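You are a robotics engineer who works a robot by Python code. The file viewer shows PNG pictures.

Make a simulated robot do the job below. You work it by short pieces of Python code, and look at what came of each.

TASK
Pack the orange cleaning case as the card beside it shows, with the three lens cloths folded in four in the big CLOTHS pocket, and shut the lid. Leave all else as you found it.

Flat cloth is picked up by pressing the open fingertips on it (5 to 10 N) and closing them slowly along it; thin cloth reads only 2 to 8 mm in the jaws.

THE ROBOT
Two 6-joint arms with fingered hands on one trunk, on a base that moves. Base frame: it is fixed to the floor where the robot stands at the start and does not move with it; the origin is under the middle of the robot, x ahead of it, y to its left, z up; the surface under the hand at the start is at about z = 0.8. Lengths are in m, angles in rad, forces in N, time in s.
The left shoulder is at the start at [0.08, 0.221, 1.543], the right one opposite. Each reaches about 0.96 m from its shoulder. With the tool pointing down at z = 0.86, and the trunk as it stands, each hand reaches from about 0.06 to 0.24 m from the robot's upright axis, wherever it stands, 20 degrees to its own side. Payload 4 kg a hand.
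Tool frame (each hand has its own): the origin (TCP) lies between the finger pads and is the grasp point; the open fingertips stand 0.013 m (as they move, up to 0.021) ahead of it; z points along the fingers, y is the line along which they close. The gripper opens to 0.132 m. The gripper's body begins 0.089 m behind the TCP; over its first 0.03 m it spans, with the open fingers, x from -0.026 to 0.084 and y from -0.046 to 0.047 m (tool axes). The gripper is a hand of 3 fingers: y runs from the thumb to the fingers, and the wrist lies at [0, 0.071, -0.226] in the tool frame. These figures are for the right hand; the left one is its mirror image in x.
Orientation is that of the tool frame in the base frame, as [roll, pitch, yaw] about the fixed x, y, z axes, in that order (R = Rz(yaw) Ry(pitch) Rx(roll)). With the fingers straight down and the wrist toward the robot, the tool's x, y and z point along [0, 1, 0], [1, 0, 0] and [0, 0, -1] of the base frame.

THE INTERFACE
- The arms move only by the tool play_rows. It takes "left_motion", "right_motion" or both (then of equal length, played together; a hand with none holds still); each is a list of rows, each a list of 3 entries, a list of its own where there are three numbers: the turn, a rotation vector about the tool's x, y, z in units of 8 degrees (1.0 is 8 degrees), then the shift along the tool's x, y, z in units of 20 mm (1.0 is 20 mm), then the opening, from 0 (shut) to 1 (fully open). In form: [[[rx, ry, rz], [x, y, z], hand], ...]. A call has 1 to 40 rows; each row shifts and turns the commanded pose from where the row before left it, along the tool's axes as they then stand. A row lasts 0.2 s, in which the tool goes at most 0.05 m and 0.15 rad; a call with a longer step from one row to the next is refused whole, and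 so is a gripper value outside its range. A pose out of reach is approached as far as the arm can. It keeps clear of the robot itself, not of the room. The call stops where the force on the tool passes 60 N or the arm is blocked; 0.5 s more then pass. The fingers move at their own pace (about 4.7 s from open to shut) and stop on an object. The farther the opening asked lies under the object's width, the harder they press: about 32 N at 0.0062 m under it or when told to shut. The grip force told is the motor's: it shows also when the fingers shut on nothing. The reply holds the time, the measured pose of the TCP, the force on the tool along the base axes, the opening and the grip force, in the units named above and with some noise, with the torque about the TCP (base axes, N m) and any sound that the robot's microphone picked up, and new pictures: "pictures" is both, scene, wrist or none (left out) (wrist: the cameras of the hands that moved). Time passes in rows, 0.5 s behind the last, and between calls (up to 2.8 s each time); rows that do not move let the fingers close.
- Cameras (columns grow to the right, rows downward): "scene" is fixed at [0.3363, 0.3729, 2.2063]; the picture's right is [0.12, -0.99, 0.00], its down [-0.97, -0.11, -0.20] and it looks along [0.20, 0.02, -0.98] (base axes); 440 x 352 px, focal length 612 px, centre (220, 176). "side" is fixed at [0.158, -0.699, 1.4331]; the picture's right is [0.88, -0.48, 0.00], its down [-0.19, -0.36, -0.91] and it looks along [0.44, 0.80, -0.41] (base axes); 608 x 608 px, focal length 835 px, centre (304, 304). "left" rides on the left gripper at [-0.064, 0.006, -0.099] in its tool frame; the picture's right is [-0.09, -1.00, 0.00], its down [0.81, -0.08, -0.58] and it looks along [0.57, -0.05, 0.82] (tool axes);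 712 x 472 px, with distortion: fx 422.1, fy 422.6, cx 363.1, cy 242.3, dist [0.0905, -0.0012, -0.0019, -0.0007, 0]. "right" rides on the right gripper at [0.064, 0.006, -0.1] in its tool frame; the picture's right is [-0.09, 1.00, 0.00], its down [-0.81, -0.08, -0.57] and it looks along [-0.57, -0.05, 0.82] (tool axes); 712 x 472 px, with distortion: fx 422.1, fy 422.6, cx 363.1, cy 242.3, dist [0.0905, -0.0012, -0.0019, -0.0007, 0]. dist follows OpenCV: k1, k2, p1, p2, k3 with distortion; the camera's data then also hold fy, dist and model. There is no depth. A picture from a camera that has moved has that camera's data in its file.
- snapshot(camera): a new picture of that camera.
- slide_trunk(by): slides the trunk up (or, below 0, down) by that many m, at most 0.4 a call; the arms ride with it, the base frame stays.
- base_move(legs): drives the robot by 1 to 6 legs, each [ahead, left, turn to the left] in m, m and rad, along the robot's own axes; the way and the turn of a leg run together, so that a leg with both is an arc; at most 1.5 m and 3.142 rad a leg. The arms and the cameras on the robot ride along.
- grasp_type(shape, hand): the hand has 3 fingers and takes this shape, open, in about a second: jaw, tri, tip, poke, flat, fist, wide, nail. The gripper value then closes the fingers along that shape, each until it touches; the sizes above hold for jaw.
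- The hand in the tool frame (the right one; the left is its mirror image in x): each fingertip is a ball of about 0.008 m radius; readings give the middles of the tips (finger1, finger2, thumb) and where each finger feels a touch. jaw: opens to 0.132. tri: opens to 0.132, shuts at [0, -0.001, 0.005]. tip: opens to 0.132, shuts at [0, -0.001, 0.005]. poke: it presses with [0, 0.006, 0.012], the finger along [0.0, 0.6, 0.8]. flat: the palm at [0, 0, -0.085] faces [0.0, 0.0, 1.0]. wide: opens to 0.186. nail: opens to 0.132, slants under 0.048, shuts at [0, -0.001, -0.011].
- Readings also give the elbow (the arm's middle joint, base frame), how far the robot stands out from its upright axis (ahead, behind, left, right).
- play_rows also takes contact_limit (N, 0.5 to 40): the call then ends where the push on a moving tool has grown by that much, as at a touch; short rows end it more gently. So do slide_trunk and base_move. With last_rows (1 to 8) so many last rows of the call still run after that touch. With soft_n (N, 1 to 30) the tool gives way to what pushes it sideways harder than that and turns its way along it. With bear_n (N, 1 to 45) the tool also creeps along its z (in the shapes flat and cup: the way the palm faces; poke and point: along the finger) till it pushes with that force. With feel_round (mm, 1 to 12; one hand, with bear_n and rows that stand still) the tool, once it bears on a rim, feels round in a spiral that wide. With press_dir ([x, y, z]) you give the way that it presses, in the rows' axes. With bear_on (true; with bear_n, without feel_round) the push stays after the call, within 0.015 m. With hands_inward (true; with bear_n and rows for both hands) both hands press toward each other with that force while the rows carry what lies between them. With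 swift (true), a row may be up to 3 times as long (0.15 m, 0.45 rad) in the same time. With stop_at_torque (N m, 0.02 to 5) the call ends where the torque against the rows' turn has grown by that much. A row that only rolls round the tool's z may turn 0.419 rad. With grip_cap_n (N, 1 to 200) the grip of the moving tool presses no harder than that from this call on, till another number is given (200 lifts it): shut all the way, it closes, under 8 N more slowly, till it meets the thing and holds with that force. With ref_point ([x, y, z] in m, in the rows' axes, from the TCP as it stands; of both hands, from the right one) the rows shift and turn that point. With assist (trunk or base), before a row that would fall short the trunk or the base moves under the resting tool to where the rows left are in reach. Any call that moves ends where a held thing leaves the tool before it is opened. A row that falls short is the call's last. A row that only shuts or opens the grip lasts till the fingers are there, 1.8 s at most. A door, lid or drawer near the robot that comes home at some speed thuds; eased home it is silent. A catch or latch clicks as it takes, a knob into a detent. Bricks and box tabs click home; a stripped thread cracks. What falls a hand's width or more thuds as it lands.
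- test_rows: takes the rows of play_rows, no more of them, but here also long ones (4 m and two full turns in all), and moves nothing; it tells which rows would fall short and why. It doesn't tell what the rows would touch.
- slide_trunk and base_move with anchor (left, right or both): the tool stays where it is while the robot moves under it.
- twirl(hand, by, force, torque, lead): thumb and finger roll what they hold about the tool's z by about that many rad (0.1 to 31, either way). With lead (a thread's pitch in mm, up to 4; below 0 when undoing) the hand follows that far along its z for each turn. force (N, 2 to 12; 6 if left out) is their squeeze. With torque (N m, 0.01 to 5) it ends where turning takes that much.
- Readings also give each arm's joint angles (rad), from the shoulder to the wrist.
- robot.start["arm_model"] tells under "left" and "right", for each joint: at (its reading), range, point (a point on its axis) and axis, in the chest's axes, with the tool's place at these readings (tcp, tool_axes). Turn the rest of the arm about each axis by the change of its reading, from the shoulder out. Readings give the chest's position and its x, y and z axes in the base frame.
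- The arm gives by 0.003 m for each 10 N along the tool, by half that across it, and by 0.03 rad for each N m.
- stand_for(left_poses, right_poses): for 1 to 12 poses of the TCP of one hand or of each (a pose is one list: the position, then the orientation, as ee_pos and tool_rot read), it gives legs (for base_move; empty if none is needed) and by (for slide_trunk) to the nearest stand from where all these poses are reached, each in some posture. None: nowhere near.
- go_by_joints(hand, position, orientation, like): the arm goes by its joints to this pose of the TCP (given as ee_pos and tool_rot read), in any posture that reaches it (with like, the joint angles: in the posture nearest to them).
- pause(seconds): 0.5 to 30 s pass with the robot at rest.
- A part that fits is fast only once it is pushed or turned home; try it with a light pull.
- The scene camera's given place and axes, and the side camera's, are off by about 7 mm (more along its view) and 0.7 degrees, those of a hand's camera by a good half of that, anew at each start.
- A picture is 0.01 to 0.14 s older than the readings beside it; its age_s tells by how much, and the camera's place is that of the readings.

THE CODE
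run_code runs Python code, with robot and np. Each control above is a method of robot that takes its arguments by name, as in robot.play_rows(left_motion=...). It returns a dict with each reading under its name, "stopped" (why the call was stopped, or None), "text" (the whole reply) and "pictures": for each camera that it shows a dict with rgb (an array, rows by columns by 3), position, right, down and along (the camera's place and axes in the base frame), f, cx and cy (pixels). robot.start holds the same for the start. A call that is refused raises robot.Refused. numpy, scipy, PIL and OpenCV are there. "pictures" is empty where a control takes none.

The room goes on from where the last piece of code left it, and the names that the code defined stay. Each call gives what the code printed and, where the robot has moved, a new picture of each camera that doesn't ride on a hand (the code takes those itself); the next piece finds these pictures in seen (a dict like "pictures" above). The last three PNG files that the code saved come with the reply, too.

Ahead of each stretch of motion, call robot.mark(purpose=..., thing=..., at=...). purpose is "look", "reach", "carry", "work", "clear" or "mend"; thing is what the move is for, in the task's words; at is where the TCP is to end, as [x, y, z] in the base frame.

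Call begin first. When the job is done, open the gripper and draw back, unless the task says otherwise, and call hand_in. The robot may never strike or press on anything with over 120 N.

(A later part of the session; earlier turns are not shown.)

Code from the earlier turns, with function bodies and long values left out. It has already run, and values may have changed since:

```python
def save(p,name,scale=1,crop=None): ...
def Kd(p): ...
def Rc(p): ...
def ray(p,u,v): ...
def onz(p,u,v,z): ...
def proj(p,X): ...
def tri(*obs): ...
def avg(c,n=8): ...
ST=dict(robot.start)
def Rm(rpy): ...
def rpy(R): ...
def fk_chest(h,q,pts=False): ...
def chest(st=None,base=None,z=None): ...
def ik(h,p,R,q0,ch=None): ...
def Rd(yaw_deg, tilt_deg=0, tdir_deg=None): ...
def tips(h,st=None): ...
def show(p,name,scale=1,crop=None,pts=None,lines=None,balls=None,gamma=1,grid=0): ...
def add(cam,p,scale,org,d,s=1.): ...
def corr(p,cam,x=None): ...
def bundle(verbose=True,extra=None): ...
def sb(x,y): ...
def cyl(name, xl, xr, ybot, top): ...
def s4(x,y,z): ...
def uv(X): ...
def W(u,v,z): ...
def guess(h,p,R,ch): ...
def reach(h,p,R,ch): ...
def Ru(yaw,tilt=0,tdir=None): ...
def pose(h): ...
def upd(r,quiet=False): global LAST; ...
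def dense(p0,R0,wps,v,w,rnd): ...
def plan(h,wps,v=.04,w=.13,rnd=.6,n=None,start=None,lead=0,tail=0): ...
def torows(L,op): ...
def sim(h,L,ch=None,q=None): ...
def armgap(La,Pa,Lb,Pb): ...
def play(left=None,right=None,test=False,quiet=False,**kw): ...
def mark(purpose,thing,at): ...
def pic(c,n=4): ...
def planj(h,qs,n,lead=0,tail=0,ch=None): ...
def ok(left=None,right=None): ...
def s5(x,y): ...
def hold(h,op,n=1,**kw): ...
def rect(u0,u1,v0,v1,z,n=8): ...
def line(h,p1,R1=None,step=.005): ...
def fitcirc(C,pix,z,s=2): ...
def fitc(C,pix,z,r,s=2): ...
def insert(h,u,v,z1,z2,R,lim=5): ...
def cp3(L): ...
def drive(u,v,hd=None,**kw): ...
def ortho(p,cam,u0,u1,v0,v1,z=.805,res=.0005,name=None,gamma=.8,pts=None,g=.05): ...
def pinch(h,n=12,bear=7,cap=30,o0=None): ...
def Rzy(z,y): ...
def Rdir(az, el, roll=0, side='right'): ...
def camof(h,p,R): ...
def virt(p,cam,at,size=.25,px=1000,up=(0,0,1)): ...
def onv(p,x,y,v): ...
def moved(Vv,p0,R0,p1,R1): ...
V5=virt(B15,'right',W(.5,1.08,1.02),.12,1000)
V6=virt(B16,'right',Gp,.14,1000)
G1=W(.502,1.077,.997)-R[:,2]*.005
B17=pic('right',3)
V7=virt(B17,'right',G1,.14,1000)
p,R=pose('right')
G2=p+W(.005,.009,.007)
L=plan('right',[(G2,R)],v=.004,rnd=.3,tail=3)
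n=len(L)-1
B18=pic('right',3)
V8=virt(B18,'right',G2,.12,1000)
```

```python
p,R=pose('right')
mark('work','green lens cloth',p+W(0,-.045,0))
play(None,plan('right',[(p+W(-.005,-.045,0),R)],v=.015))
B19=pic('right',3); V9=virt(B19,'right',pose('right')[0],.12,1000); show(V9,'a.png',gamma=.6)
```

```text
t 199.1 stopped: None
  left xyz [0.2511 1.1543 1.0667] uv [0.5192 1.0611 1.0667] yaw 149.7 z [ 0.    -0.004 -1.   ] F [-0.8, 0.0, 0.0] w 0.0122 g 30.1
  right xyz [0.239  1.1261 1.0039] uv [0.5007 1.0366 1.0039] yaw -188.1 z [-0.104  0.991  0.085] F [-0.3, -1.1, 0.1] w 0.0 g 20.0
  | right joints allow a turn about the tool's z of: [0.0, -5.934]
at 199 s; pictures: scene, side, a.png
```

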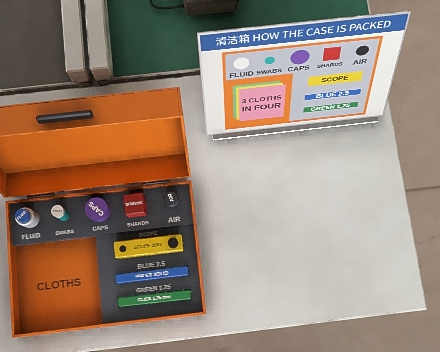

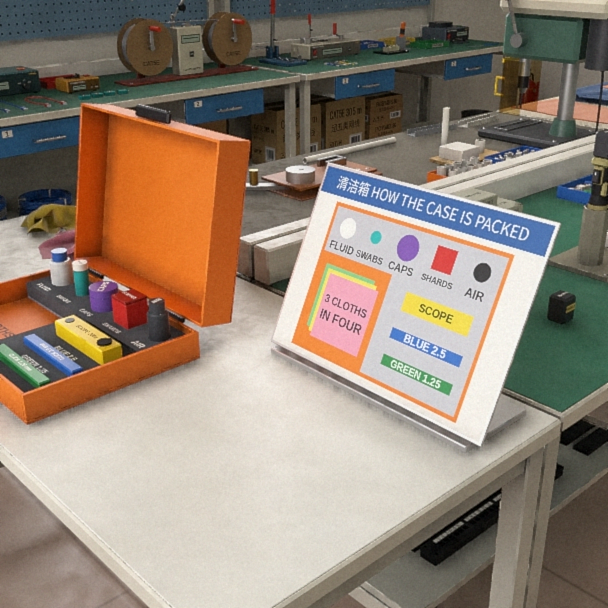

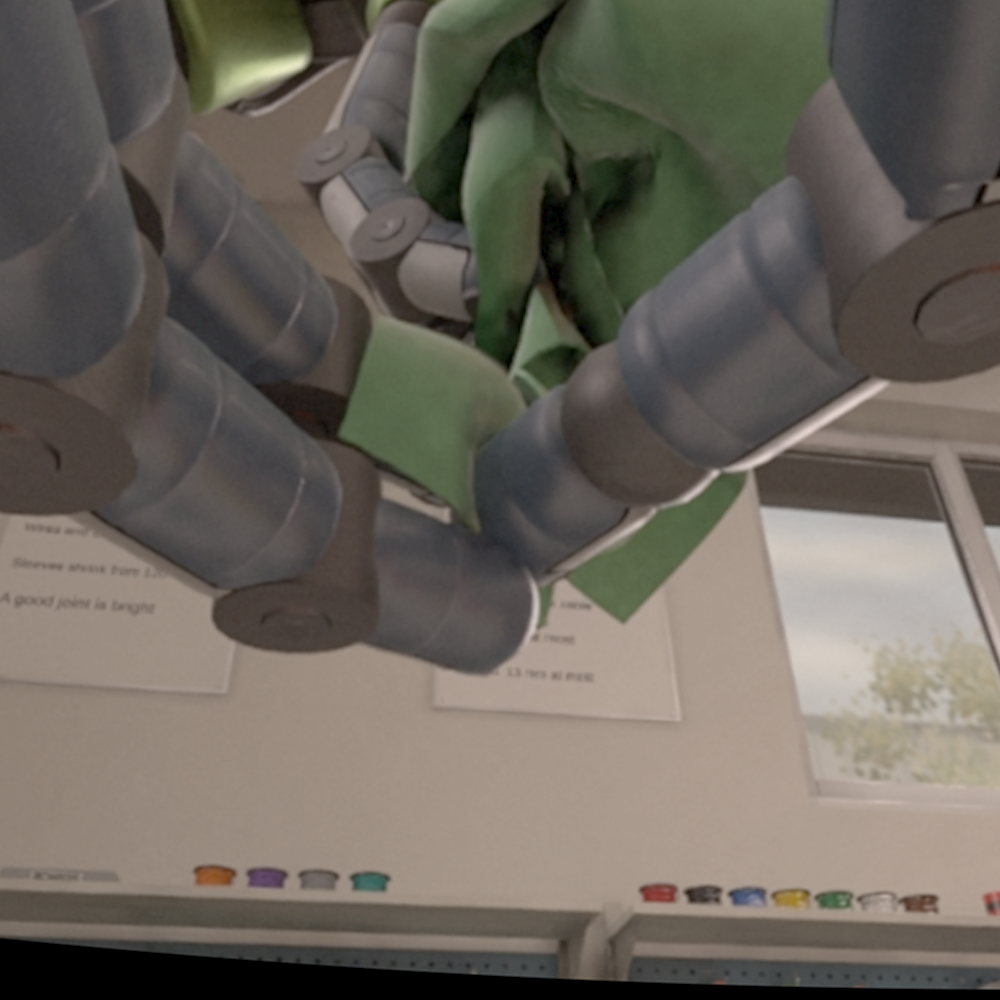

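```python
pl,Rl=pose('left'); pr,Rr_=pose('right')
RLv=Rdir(-82,10,25,'left')
LL=plan('left',[(pl+W(0,.04,.03),Rl,.008),(W(.51,1.16,1.08),Ru(135,25,-70)),(W(.50,1.17,1.0),RLv)],n=30,lead=5)
LR=plan('right',[(pr+W(0,-.06,0),Rr_,.01),(W(.50,.93,1.07),Rdir(85,10,-25)),(W(.50,.93,1.19),Rdir(88,25,-35))],n=30,lead=6,tail=2)
Pa,_=sim('left',LL);Pb,_=sim('right',LR);print(armgap(LL,Pa,LR,Pb))
opL=np.r_[[.7]*20,[.55]*10]
print(ok((LL,opL),LR))
```

```text
left rows 30 maxerr 0.0000 minmargin 0.12 at 0 min elbow 1.42 q [ 0.59  0.05  0.    1.42  1.72 -1.41  2.57]
right rows 30 maxerr 0.0000 minmargin -0.10 at 29 min elbow 1.48 q [ 0.04  0.04  0.    2.15  1.24 -1.12  3.1 ]
[0.07  0.07  0.07  0.07  0.07  0.07  0.07  0.074 0.08  0.089 0.099 0.11  0.121 0.132 0.144 0.157 0.171 0.185 0.199 0.209 0.217 0.225 0.233 0.242 0.254 0.27
 0.286 0.296 0.303 0.306 0.306]
right hand would fall short: row 26, 28 (row 26: joint 6 at its end (1 is at the shoulder); short by 0.02 m and 0.052 rad; another posture of the arm reaches the last pose; with assist the robot looks for a place from which the rows are in reach)
left fingertips at the last pose, as now bent (base frame): [[0.203, 1.255, 0.985], [0.195, 1.246, 1.007], [0.214, 1.257, 1.004]]
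right fingertips at the last pose, as now bent (base frame): [[0.269, 1.023, 1.176], [0.253, 1.028, 1.193], [0.267, 1.027, 1.189]]
False
at 202 s; pictures: scene, side
```

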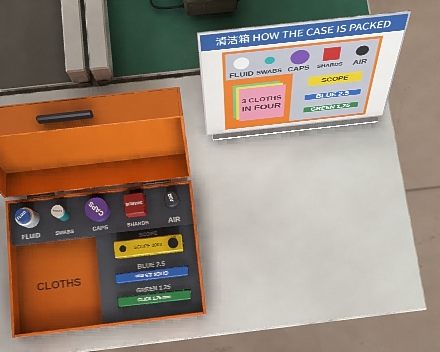

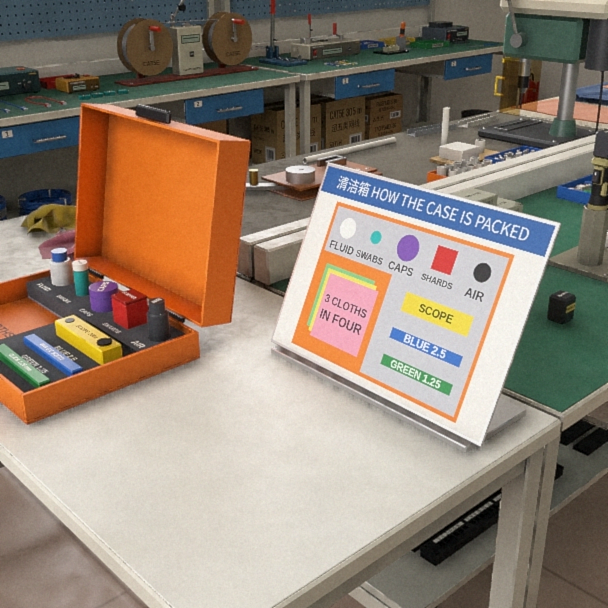

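```python
RLv=Rdir(-85,27,28,'left')
LL=plan('left',[(pl+W(0,.04,.03),Rl,.008),(W(.51,1.16,1.07),Ru(135,25,-70)),(W(.50,1.17,.985),RLv)],n=30,lead=5)
LR=plan('right',[(pr+W(0,-.06,0),Rr_,.01),(W(.50,.93,1.07),Rdir(85,8,-28)),(W(.50,.93,1.19),Rdir(90,15,-45))],n=30,lead=6,tail=2)
Pa,_=sim('left',LL);Pb,_=sim('right',LR);print(camof('left',*LL[-1]))
if ok((LL,opL),LR):
    mark('work','green lens cloth',W(.50,.93,1.19))
    play((LL,opL),LR)
    A20=pic('left',3); V10=virt(A20,'left',W(.5,.93,1.02),.48,1100); show(V10,'a.png',gamma=.6)
    show(pic('right',2),'b.png',1.3,gamma=.6)
```

```text
left rows 30 maxerr 0.0000 minmargin 0.12 at 0 min elbow 1.55 q [ 0.56  0.06  0.    1.55  1.49 -1.44  2.53]
right rows 30 maxerr 0.0000 minmargin 0.25 at 29 min elbow 1.48 q [ 0.07  0.03  0.    2.01  1.61 -1.09  2.76]
(array([0.5145, 1.2877, 0.9775]), array([-0.1381, -0.9856,  0.0971]))
t 211.2 stopped: None
  left xyz [0.206  1.2553 0.9851] uv [0.4995 1.1699 0.9851] yaw -188.6 z [ 0.287 -0.843 -0.456] F [-1.5, -0.4, 1.0] w 0.0719 g 0.0
  right xyz [0.2645 1.0226 1.1893] uv [0.5008 0.93   1.1893] yaw -165.9 z [-0.23   0.94  -0.253] F [-1.0, -1.4, -0.3] w 0.0 g 20.4
  | left joints allow a turn about the tool's z of: [1.047, -0.349]
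  | right joints allow a turn about the tool's z of: [0.175, -1.571]
at 212 s; pictures: scene, side, a.png, b.png
```

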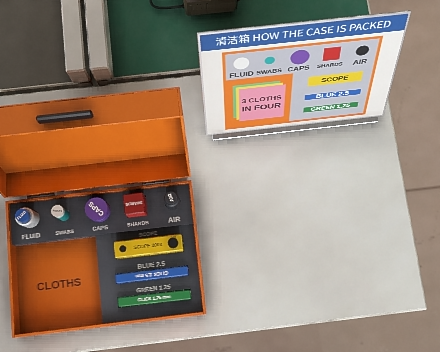

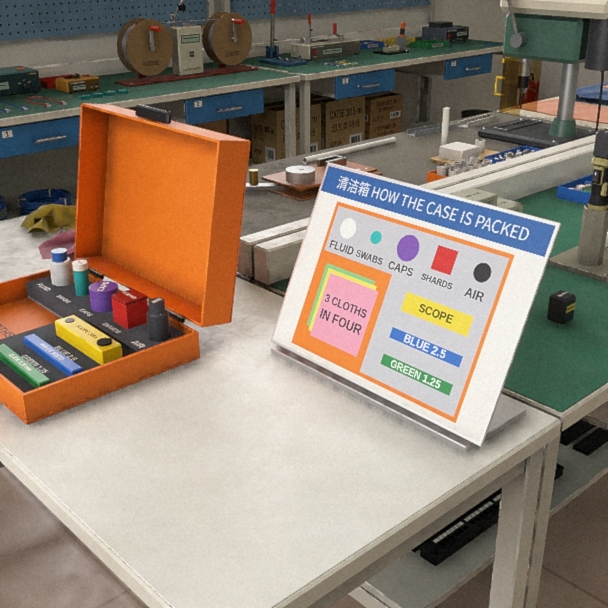

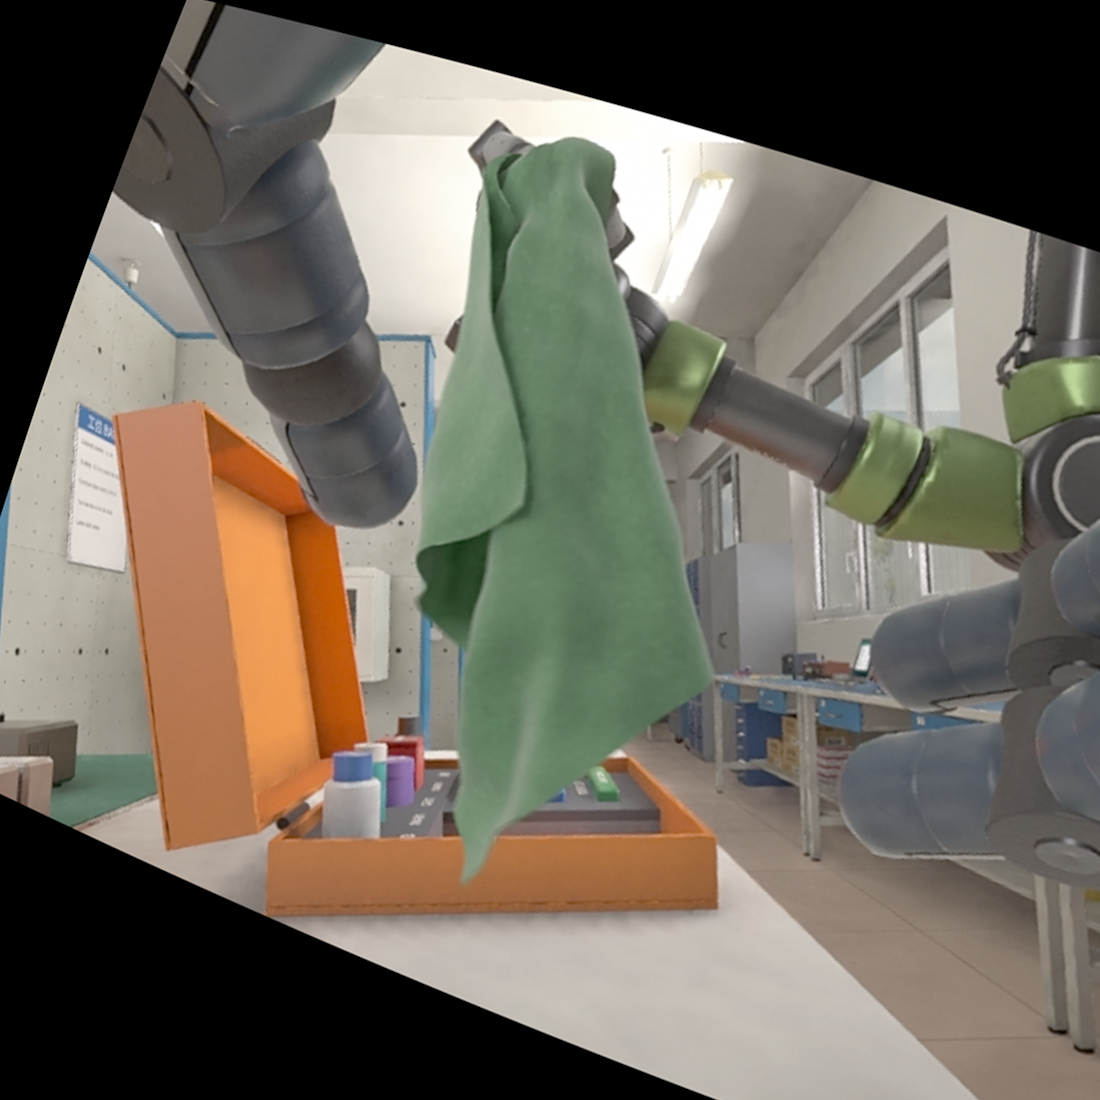

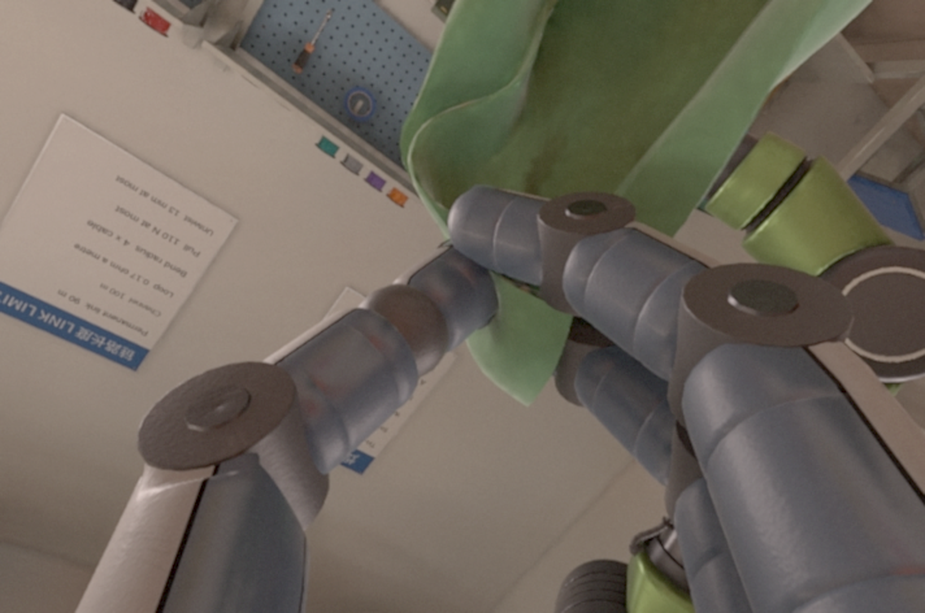

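```python
for yw,ti,td in [(-150,25,90),(-140,25,90),(-150,15,90),(-140,10,90),(-150,0,0)]:
    LR=plan('right',[(W(.52,.87,1.17),Ru(yw,ti,td))],v=.03,w=.1); print(yw,ti,end=' '); sim('right',LR)
```

```text
-150 25 right rows 12 maxerr 0.0000 minmargin -0.16 at 10 min elbow 2.00 q [-0.04  0.3   0.    2.21  0.63 -1.67  3.16]
-140 25 right rows 12 maxerr 0.0000 minmargin -0.02 at 9 min elbow 2.00 q [-0.02  0.3   0.    2.18  0.76 -1.67  3.02]
-150 15 right rows 14 maxerr 0.0000 minmargin -0.14 at 10 min elbow 2.00 q [-0.13  0.34  0.    2.21  0.45 -1.78  3.12]
-140 10 right rows 14 maxerr 0.0000 minmargin -0.03 at 9 min elbow 2.00 q [-0.15  0.37  0.    2.19  0.49 -1.83  2.96]
-150 0 right rows 16 maxerr 0.0000 minmargin -0.12 at 10 min elbow 2.00 q [-0.28  0.4   0.    2.18  0.16 -1.9   3.01]
at 212 s; pictures: none, as the robot has not moved
```

```python
LR=plan('right',[(W(.53,.89,1.16),Ru(-125,18,70))],v=.03,w=.1,tail=3); sim('right',LR)
if ok(None,LR):
    mark('work','green lens cloth',W(.53,.89,1.16))
    play(None,LR)
    A21=pic('left',1); V11=virt(A21,'left',W(.53,.89,1.0),.48,1100); show(V11,'a.png',gamma=.6)
    B21=pic('right',1); show(B21,'b.png',1.6,gamma=.6)
```

```text
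right rows 16 maxerr 0.0000 minmargin 0.17 at 6 min elbow 2.00 q [-0.11  0.3   0.    2.17  0.73 -1.67  2.73]
t 218.4 stopped: None
  left xyz [0.2059 1.2555 0.9851] uv [0.4994 1.1701 0.9851] yaw -188.7 z [ 0.286 -0.842 -0.457] F [-1.5, -0.3, 1.1] w 0.0719 g 0.1
  right xyz [0.3025 0.9901 1.1599] uv [0.5299 0.8894 1.1599] yaw -125.8 z [ 0.035  0.302 -0.953] F [-0.1, -0.8, 0.3] w 0.0 g 20.1
  | left_mean force: [-1.45, -0.41, 1.16]
  | right_mean force: [0.03, -0.6, -0.06]
  | right joints allow a turn about the tool's z of: [0.175, -0.698]
at 219 s; pictures: scene, side, a.png, b.png
```

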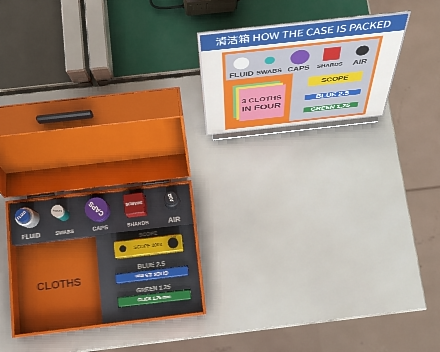

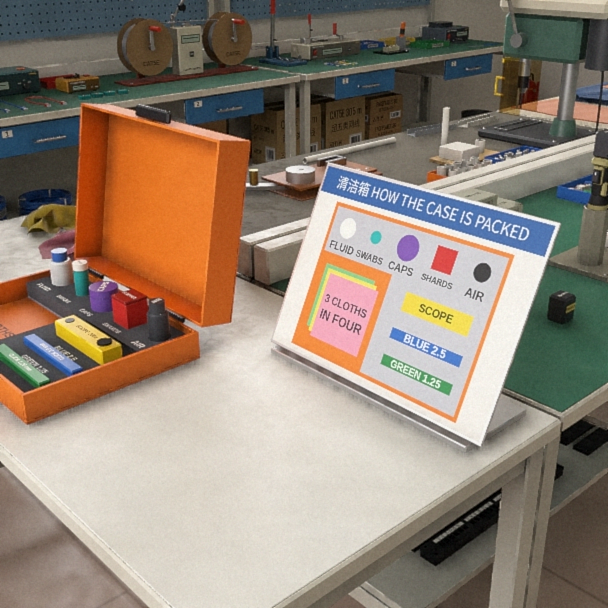

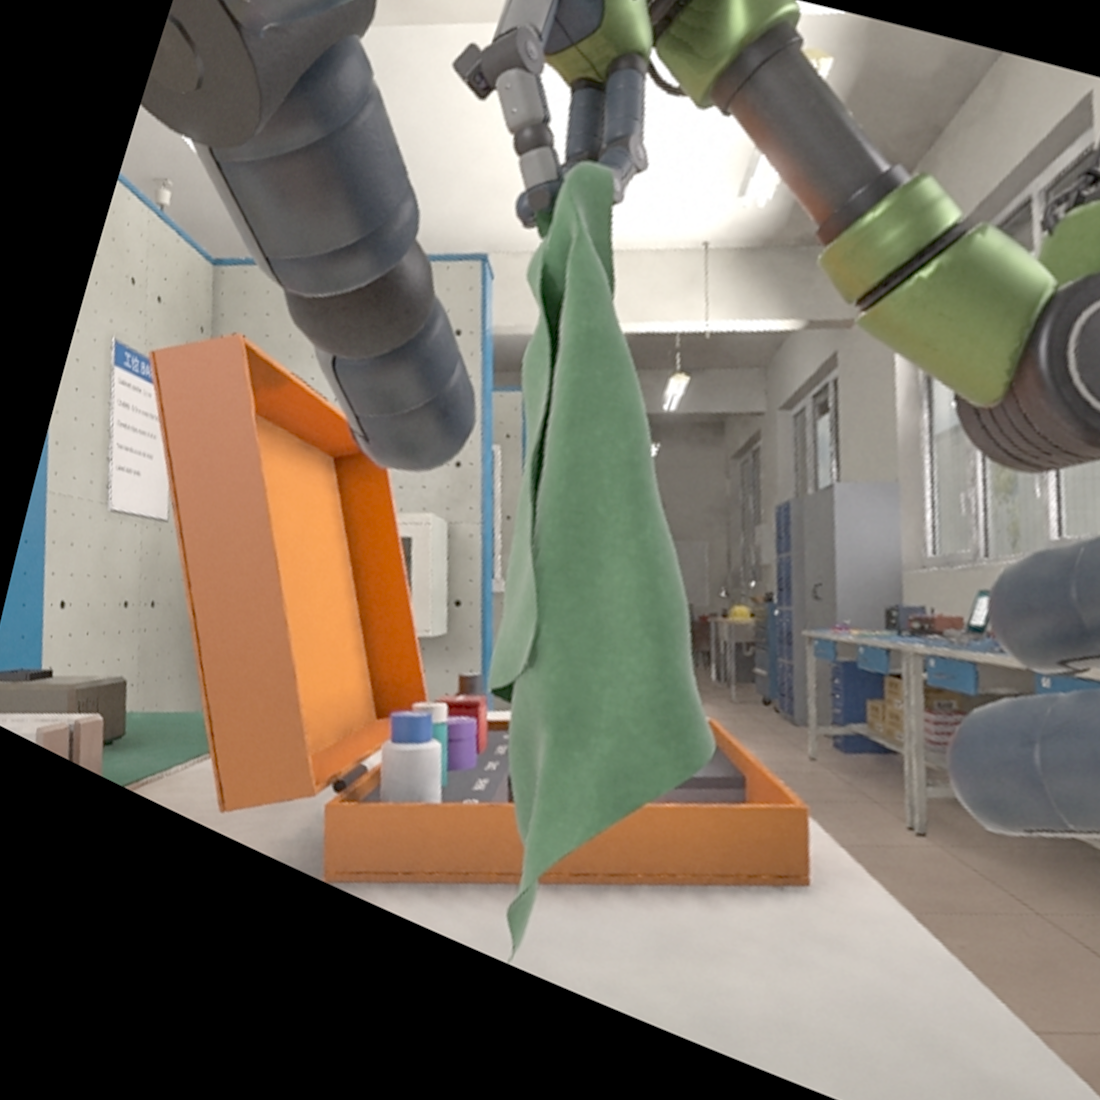

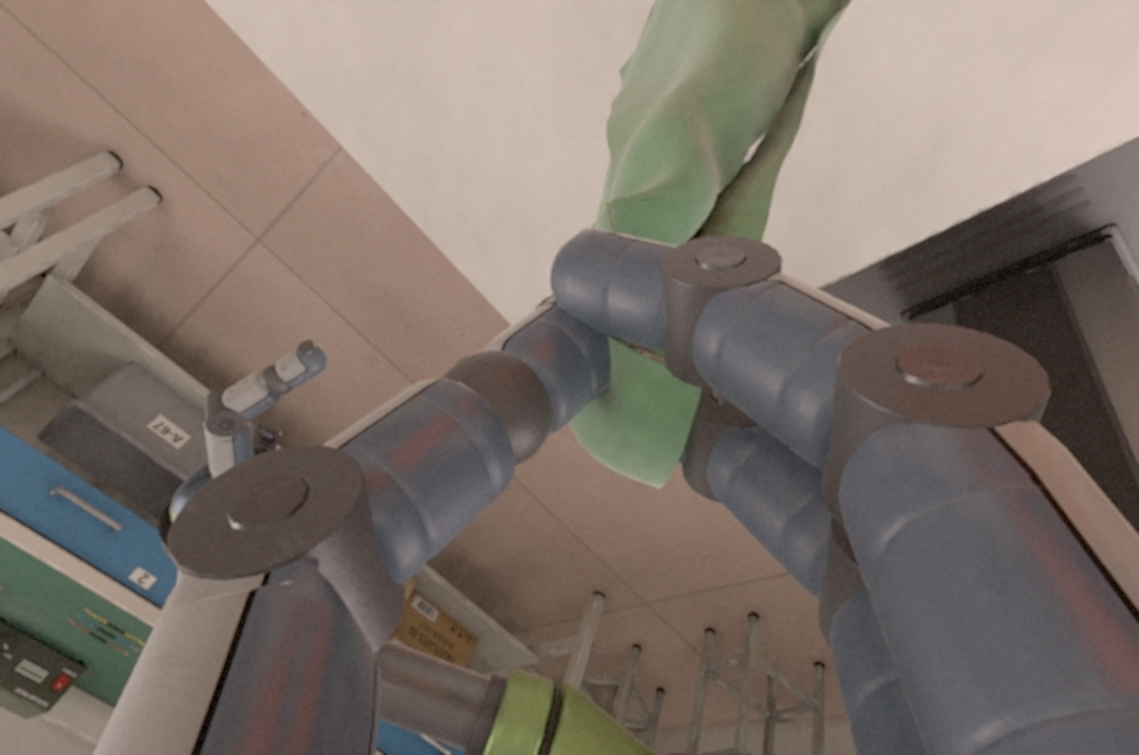

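```python
pr0,Rr0=pose('right'); sh=W(.04,0,.03)
cR=onv(V11,716,750,.965); print(uv(cR)); cE=cR+sh
for az,el,ro in [(-70,10,25),(-60,10,25),(-55,5,30),(-50,0,30),(-60,0,20),(-70,5,15),(-60,-10,10)]:
    Rg=Rdir(az,el,ro,'left'); q=cE-Rg[:,2]*.09+[0,0,.01]
    L=plan('left',[(q,Rg),(q+Rg[:,2]*.11,Rg)]); print(az,el,ro,end=' '); Pb,_=sim('left',L)
```

```text
[0.4695 0.965  0.9256]
-70 10 25 left rows 9 maxerr 0.0000 minmargin 0.47 at 2 min elbow 1.54 q [-0.1  -0.17  0.    1.54  2.14 -0.6   2.1 ]
-60 10 25 left rows 10 maxerr 0.0000 minmargin 0.31 at 10 min elbow 1.56 q [-0.2  -0.23  0.    1.59  2.55 -0.41  1.7 ]
-55 5 30 left rows 11 maxerr 0.0000 minmargin -0.09 at 11 min elbow 1.52 q [-0.25 -0.23  0.    1.52  2.96 -0.55  1.29]
-50 0 30 left rows 12 maxerr 0.0000 minmargin -0.39 at 12 min elbow 1.45 q [-0.32 -0.22  0.    1.45  3.25 -0.67  1.04]
-60 0 20 left rows 11 maxerr 0.0000 minmargin 0.05 at 11 min elbow 1.47 q [-0.21 -0.2   0.    1.47  2.81 -0.55  1.62]
-70 5 15 left rows 10 maxerr 0.0000 minmargin 0.42 at 4 min elbow 1.52 q [-0.11 -0.17  0.    1.52  2.17 -0.55  2.25]
-60 -10 10 left rows 12 maxerr 0.0000 minmargin -0.10 at 12 min elbow 1.37 q [-0.23 -0.17  0.    1.37  2.96 -0.63  1.73]
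at 219 s; pictures: none, as the robot has not moved
```

```python
Rg=Rdir(-62,8,20,'left'); q=cE-Rg[:,2]*.11+[0,0,.02]; n=10
LL=plan('left',[(q,Rg)],n=n,tail=2); LR=plan('right',[(pr0+sh,Rr0)],n=n,tail=2,rnd=1.2)
Pa,_=sim('left',LL);Pb,_=sim('right',LR)
if ok((LL,.45),LR):
    mark('reach','second corner of the green lens cloth',cE)
    play((LL,.45),LR)
    A22=pic('left',1); V12=virt(A22,'left',cE+[0,0,.02],.26,1100); show(V12,'a.png',gamma=.6,pts=[cE])
```

```text
left rows 10 maxerr 0.0000 minmargin 0.44 at 3 min elbow 1.56 q [ 0.28 -0.39  0.    1.79  1.91 -0.77  2.42]
right rows 10 maxerr 0.0000 minmargin 0.26 at 8 min elbow 2.06 q [-0.1   0.44  0.    2.06  0.74 -1.7   2.74]
t 222.0 stopped: None
  left xyz [0.1927 1.1394 0.9909] uv [0.4589 1.0605 0.9909] yaw -154.9 z [ 0.66  -0.738 -0.141] F [-1.2, -0.6, 1.1] w 0.0593 g 0.1
  right xyz [0.3416 0.9992 1.1904] uv [0.5701 0.8889 1.1904] yaw -125.8 z [ 0.036  0.304 -0.952] F [0.2, -0.7, -0.5] w 0.0 g 20.0
  | left_mean force: [-1.18, -0.34, 1.26]
  | right_mean force: [0.46, -0.85, -0.36]
  | left joints allow a turn about the tool's z of: [1.92, -0.349]
  | right joints allow a turn about the tool's z of: [0.175, -0.698]
at 222 s; pictures: scene, side, a.png
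```

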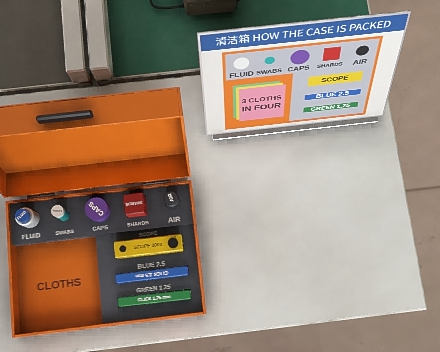

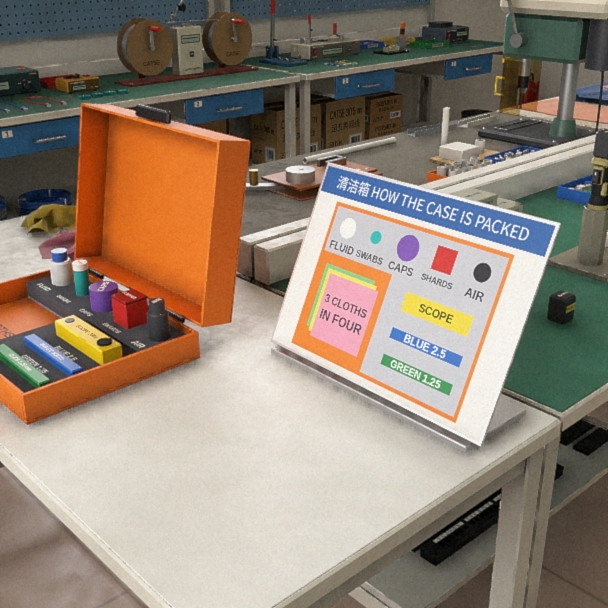

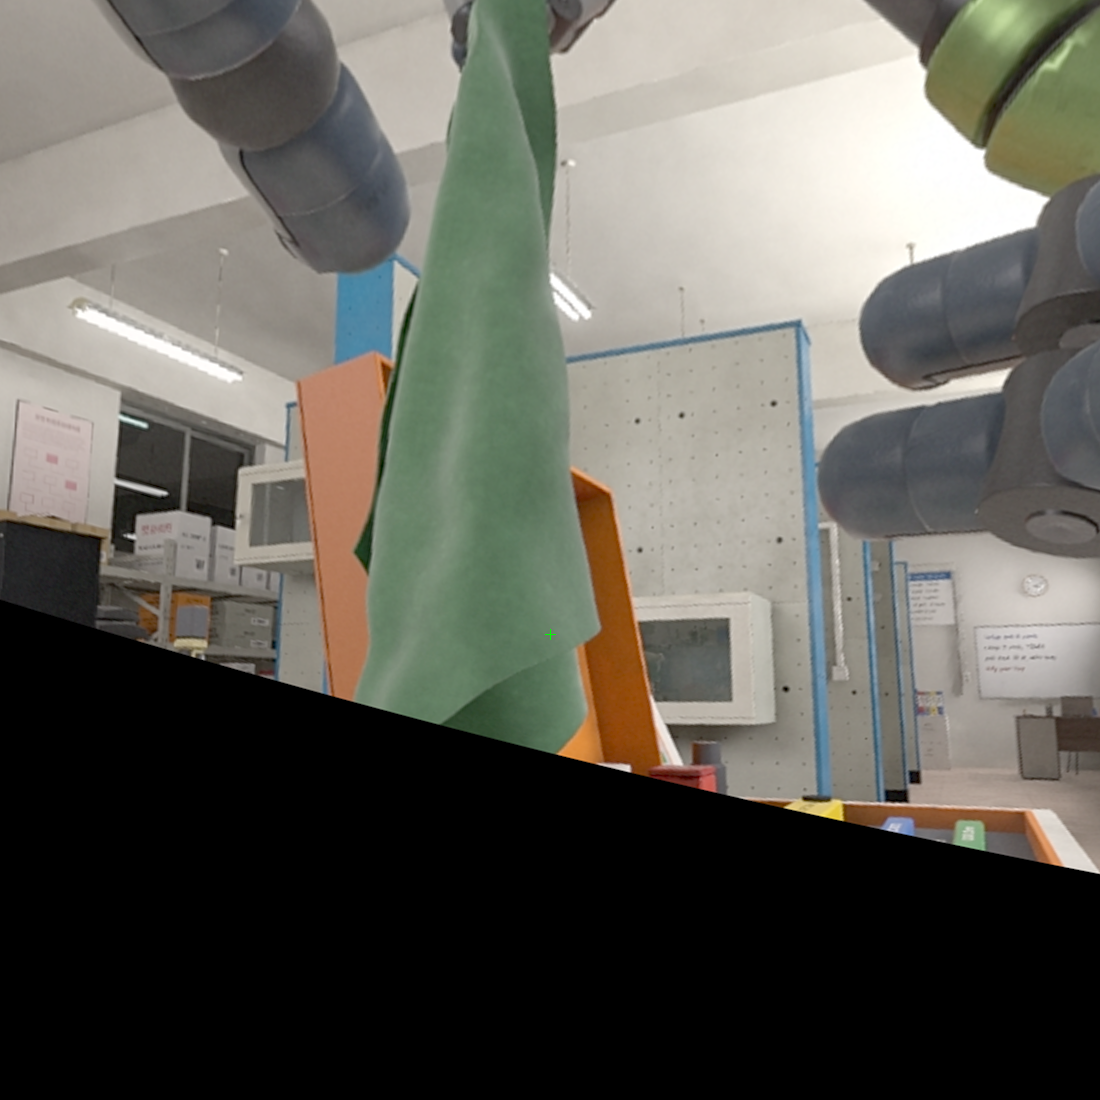

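```python
A23=pic('left',1); V13=virt(A23,'left',cE+[0,0,.02],.26,1100); show(V13,'a.png',gamma=.6,pts=[cE])
V11m=moved(V11,pr0,Rr0,*pose('right'))
for b in [(600,630)]:
    X,e=tri((V11m,716,750),(V12,*b)); print(uv(X),e)
print(uv(V11m['position']),uv(V13['position']))
show(pic('right',1),'b.png',1.3,gamma=.6)
```

```text
[0.506  0.9446 0.9555] [0.0027, 0.0027]
[0.5553 1.2883 1.006 ] [0.4228 1.163  0.9397]
at 222 s; pictures: a.png, b.png
```

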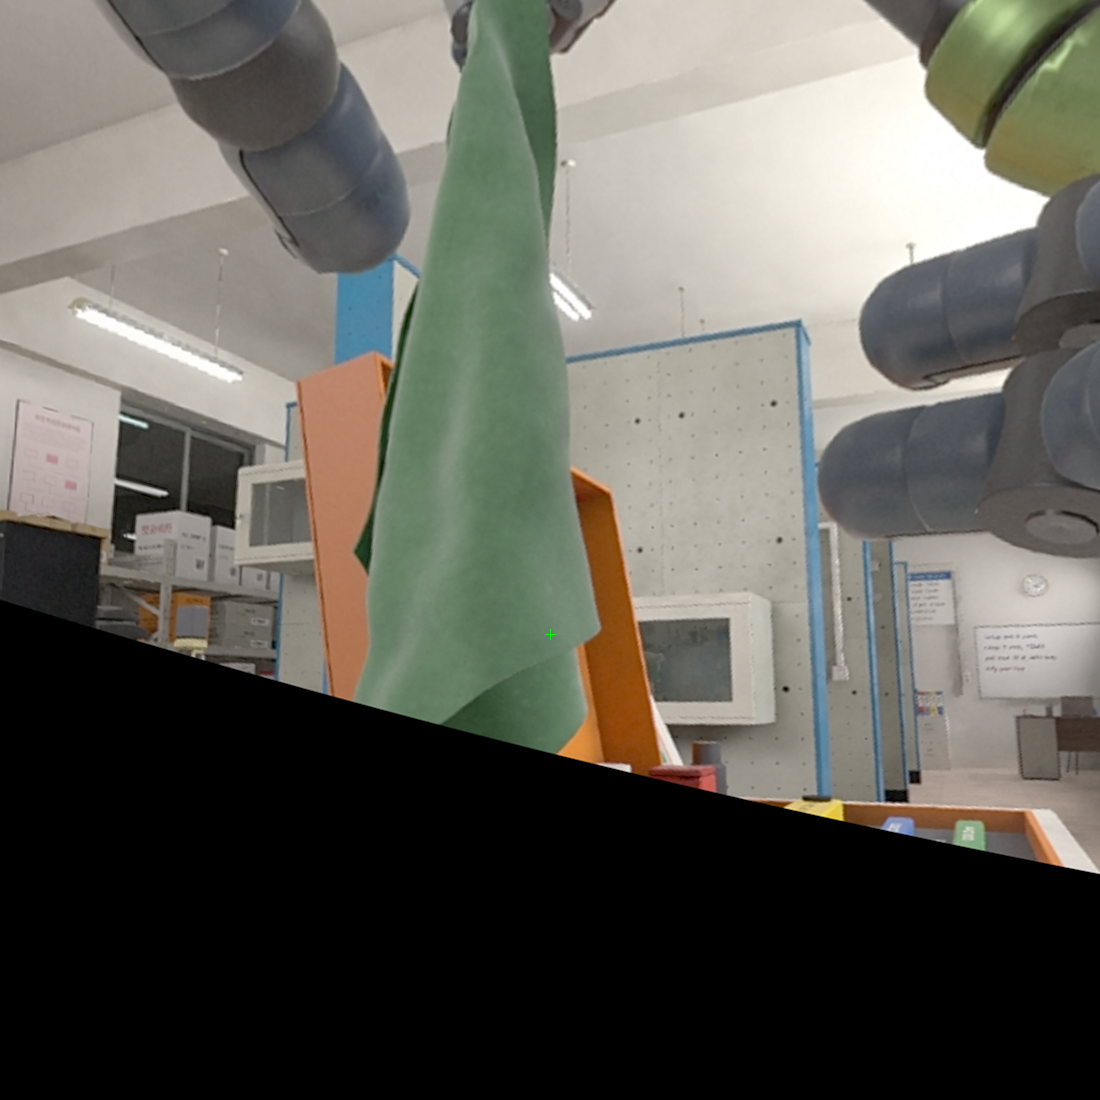

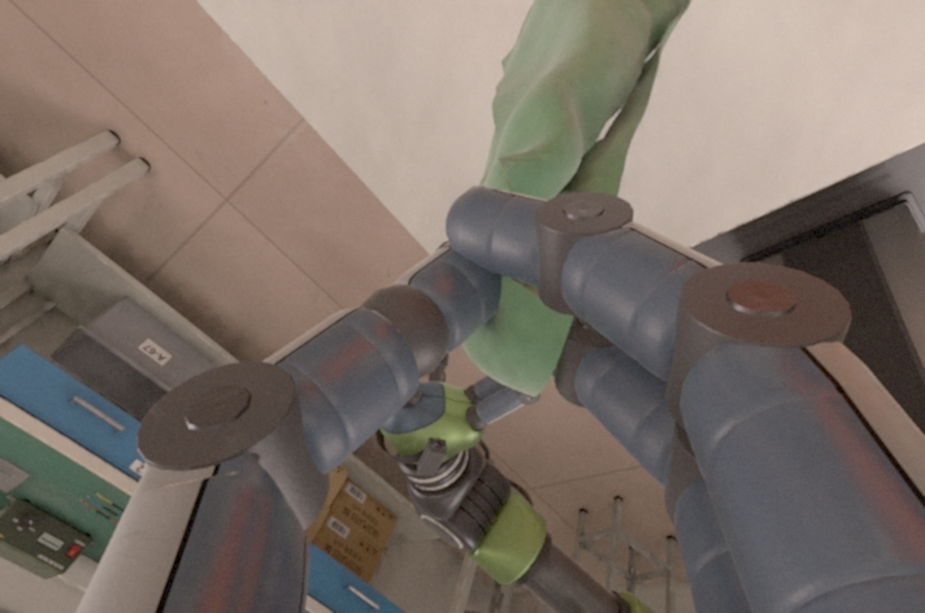

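```python
cR=W(.506,.9446,.9555)
Rg=Rdir(-25,12,180,'left'); q=cR+[0,0,.01]-Rg[:,2]*.05
pl,Rl=pose('left')
LL=plan('left',[((pl+q)/2+W(-.005,.015,0),Rdir(-50,18,100,'left')),(q,Rg)],tail=1); sim('left',LL)
if ok((LL,.45)):
    play((LL,.45))
    A24=pic('left',1); show(corr(A24,'left'),'a.png',2,gamma=.6,pts=[cR])
```

```text
left rows 25 maxerr 0.0000 minmargin 0.58 at 0 min elbow 1.72 q [-0.21 -0.42  0.    1.89  1.45 -0.94  0.12]
t 227.2 stopped: None
  left xyz [0.2185 1.0476 0.9763] uv [0.4621 0.9652 0.9763] yaw 65.2 z [ 0.961 -0.187 -0.204] F [-1.3, 0.1, 1.1] w 0.0593 g 0.0
  right xyz [0.3413 0.9991 1.1904] uv [0.5698 0.8888 1.1904] yaw -125.8 z [ 0.036  0.304 -0.952] F [0.4, -0.5, -0.6] w 0.0 g 19.9
  | left joints allow a turn about the tool's z of: [4.538, -1.222]
at 227 s; pictures: scene, side, a.png
```

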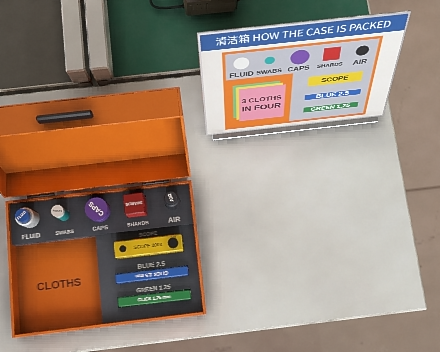

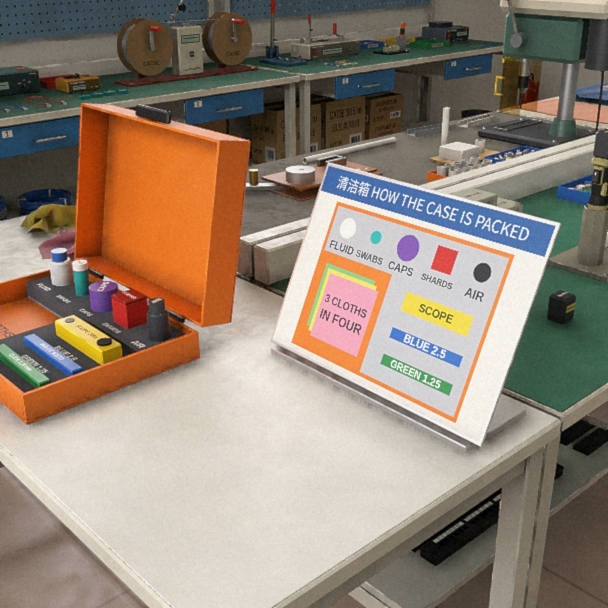

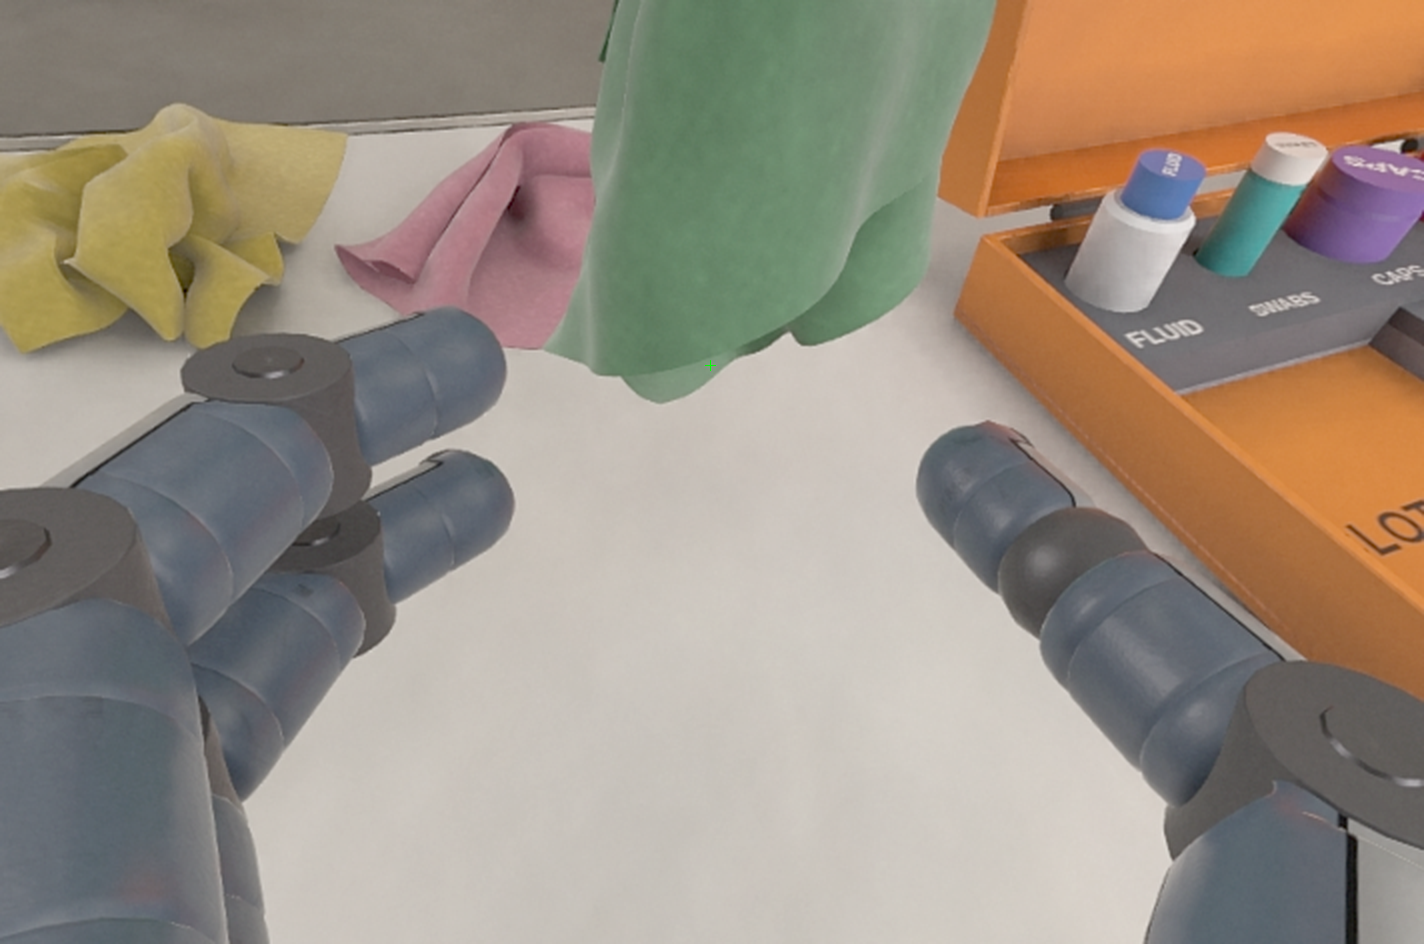

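```python
A25=pic('left',3); CA=corr(A25,'left')
def raypts(Vv,x,y,d0=.12,d1=.55):
    o,w=ray(Vv,x,y); return o+np.linspace(d0,d1,30)[:,None]*w
show(CA,'a.png',4,(230,0,520,230),gamma=.6,lines=[raypts(V13,600,630,.17,.45),raypts(V11m,716,750,.27,.55)],pts=[cR])
for b in [(545,349),(790,322),(660,402),(805,346)]:
    print(b,[ (uv(X),e) for X,e in [tri((CA,b[0]/2,b[1]/2),(V13,600,630)),tri((CA,b[0]/2,b[1]/2),(V11m,716,750))]])
show(V13,'b.png',2,(300,350,700,780),gamma=.5)
```

```text
(545, 349) [(array([0.4998, 0.975 , 0.9617]), [0.0085, 0.0085]), (array([0.5126, 0.9759, 0.9593]), [0.0019, 0.0019])]
(790, 322) [(array([0.5113, 0.925 , 0.9591]), [0.0009, 0.0009]), (array([0.5075, 0.926 , 0.9545]), [0.0053, 0.0053])]
(660, 402) [(array([0.499 , 0.9585, 0.9564]), [0.0007, 0.0007]), (array([0.5065, 0.955 , 0.9523]), [0.003, 0.003])]
(805, 346) [(array([0.5091, 0.9242, 0.9574]), [0.0038, 0.0038]), (array([0.5057, 0.9227, 0.952 ]), [0.0029, 0.0029])]
at 227 s; pictures: a.png, b.png
```

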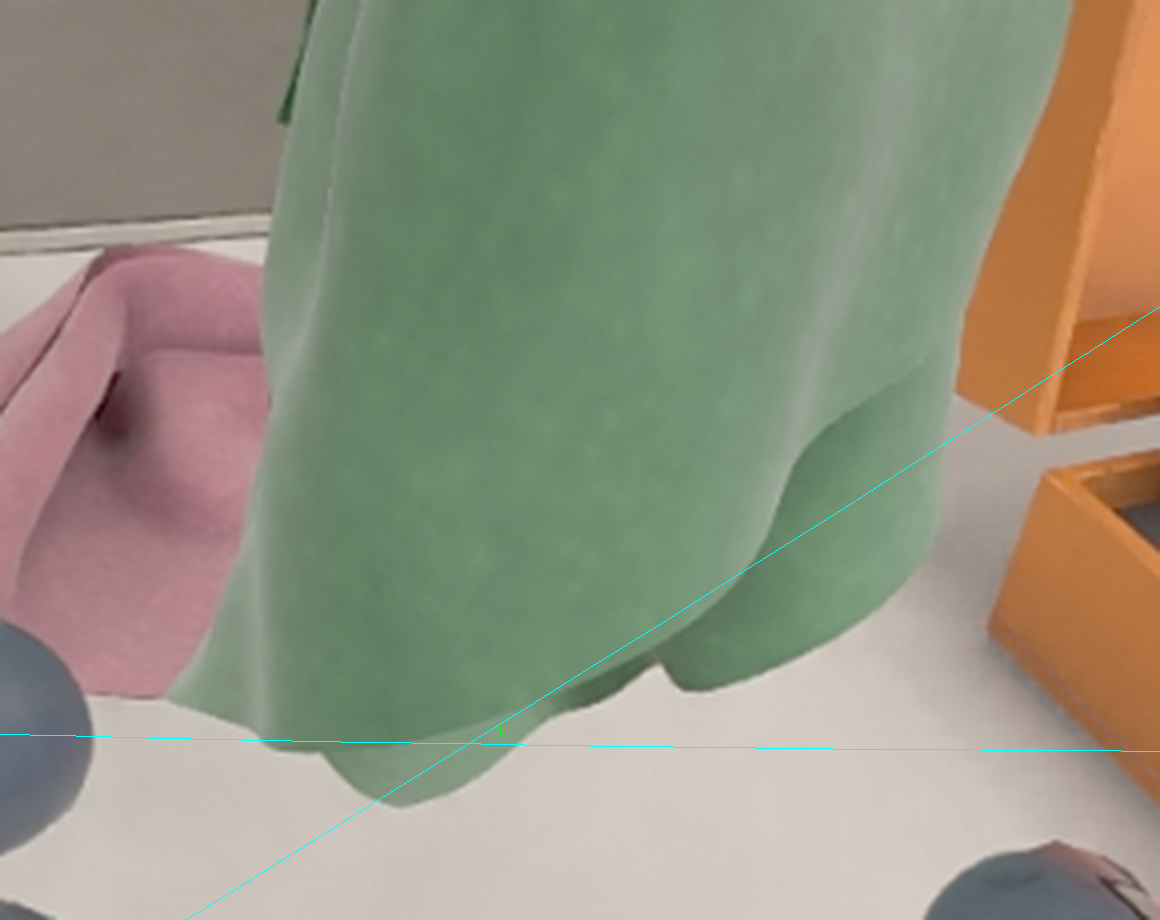

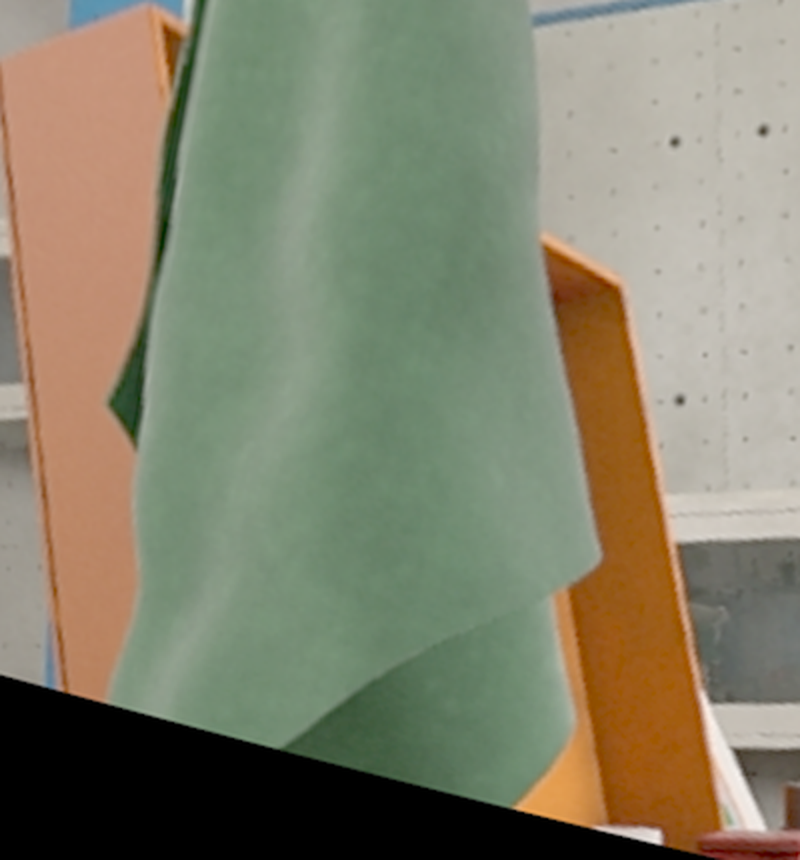

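```python
def a4(x,y): return (CA,230+x/4,y/4)
for nm,obs in [('B a',[a4(280,122),(V13,353,552)]),('B b',[(V11m,525,668),(V13,353,552)]),('B c',[(V11m,492,688),(V13,353,552)]),('B d',[(V11m,525,668),a4(280,122)]),('B e',[(V11m,492,688),a4(280,122)]),('C',[(V11m,512,960),a4(165,697)]),('C2',[(V11m,512,960),a4(400,806)])]:
    X,e=tri(*obs); print(nm,uv(X),e)
show(V11,'a.png',3,(430,480,760,980),gamma=.6)
show(V10,'b.png',2,(380,100,740,900),gamma=.6)
show(A25,'c.png',4,(380,0,520,200),gamma=.8)
```

```text
B a [0.5817 0.942  0.9829] [0.0005, 0.0005]
B b [0.5777 0.948  0.9827] [0.0006, 0.0006]
B c [0.5885 0.9369 0.9797] [0.0053, 0.0053]
B d [0.578  0.9429 0.9834] [0.0005, 0.0005]
B e [0.5913 0.9385 0.9766] [0.0017, 0.0017]
C [0.5863 0.9604 0.8905] [0.0092, 0.0092]
C2 [0.5852 0.9215 0.8691] [0.0016, 0.0016]
at 227 s; pictures: a.png, b.png, c.png
```

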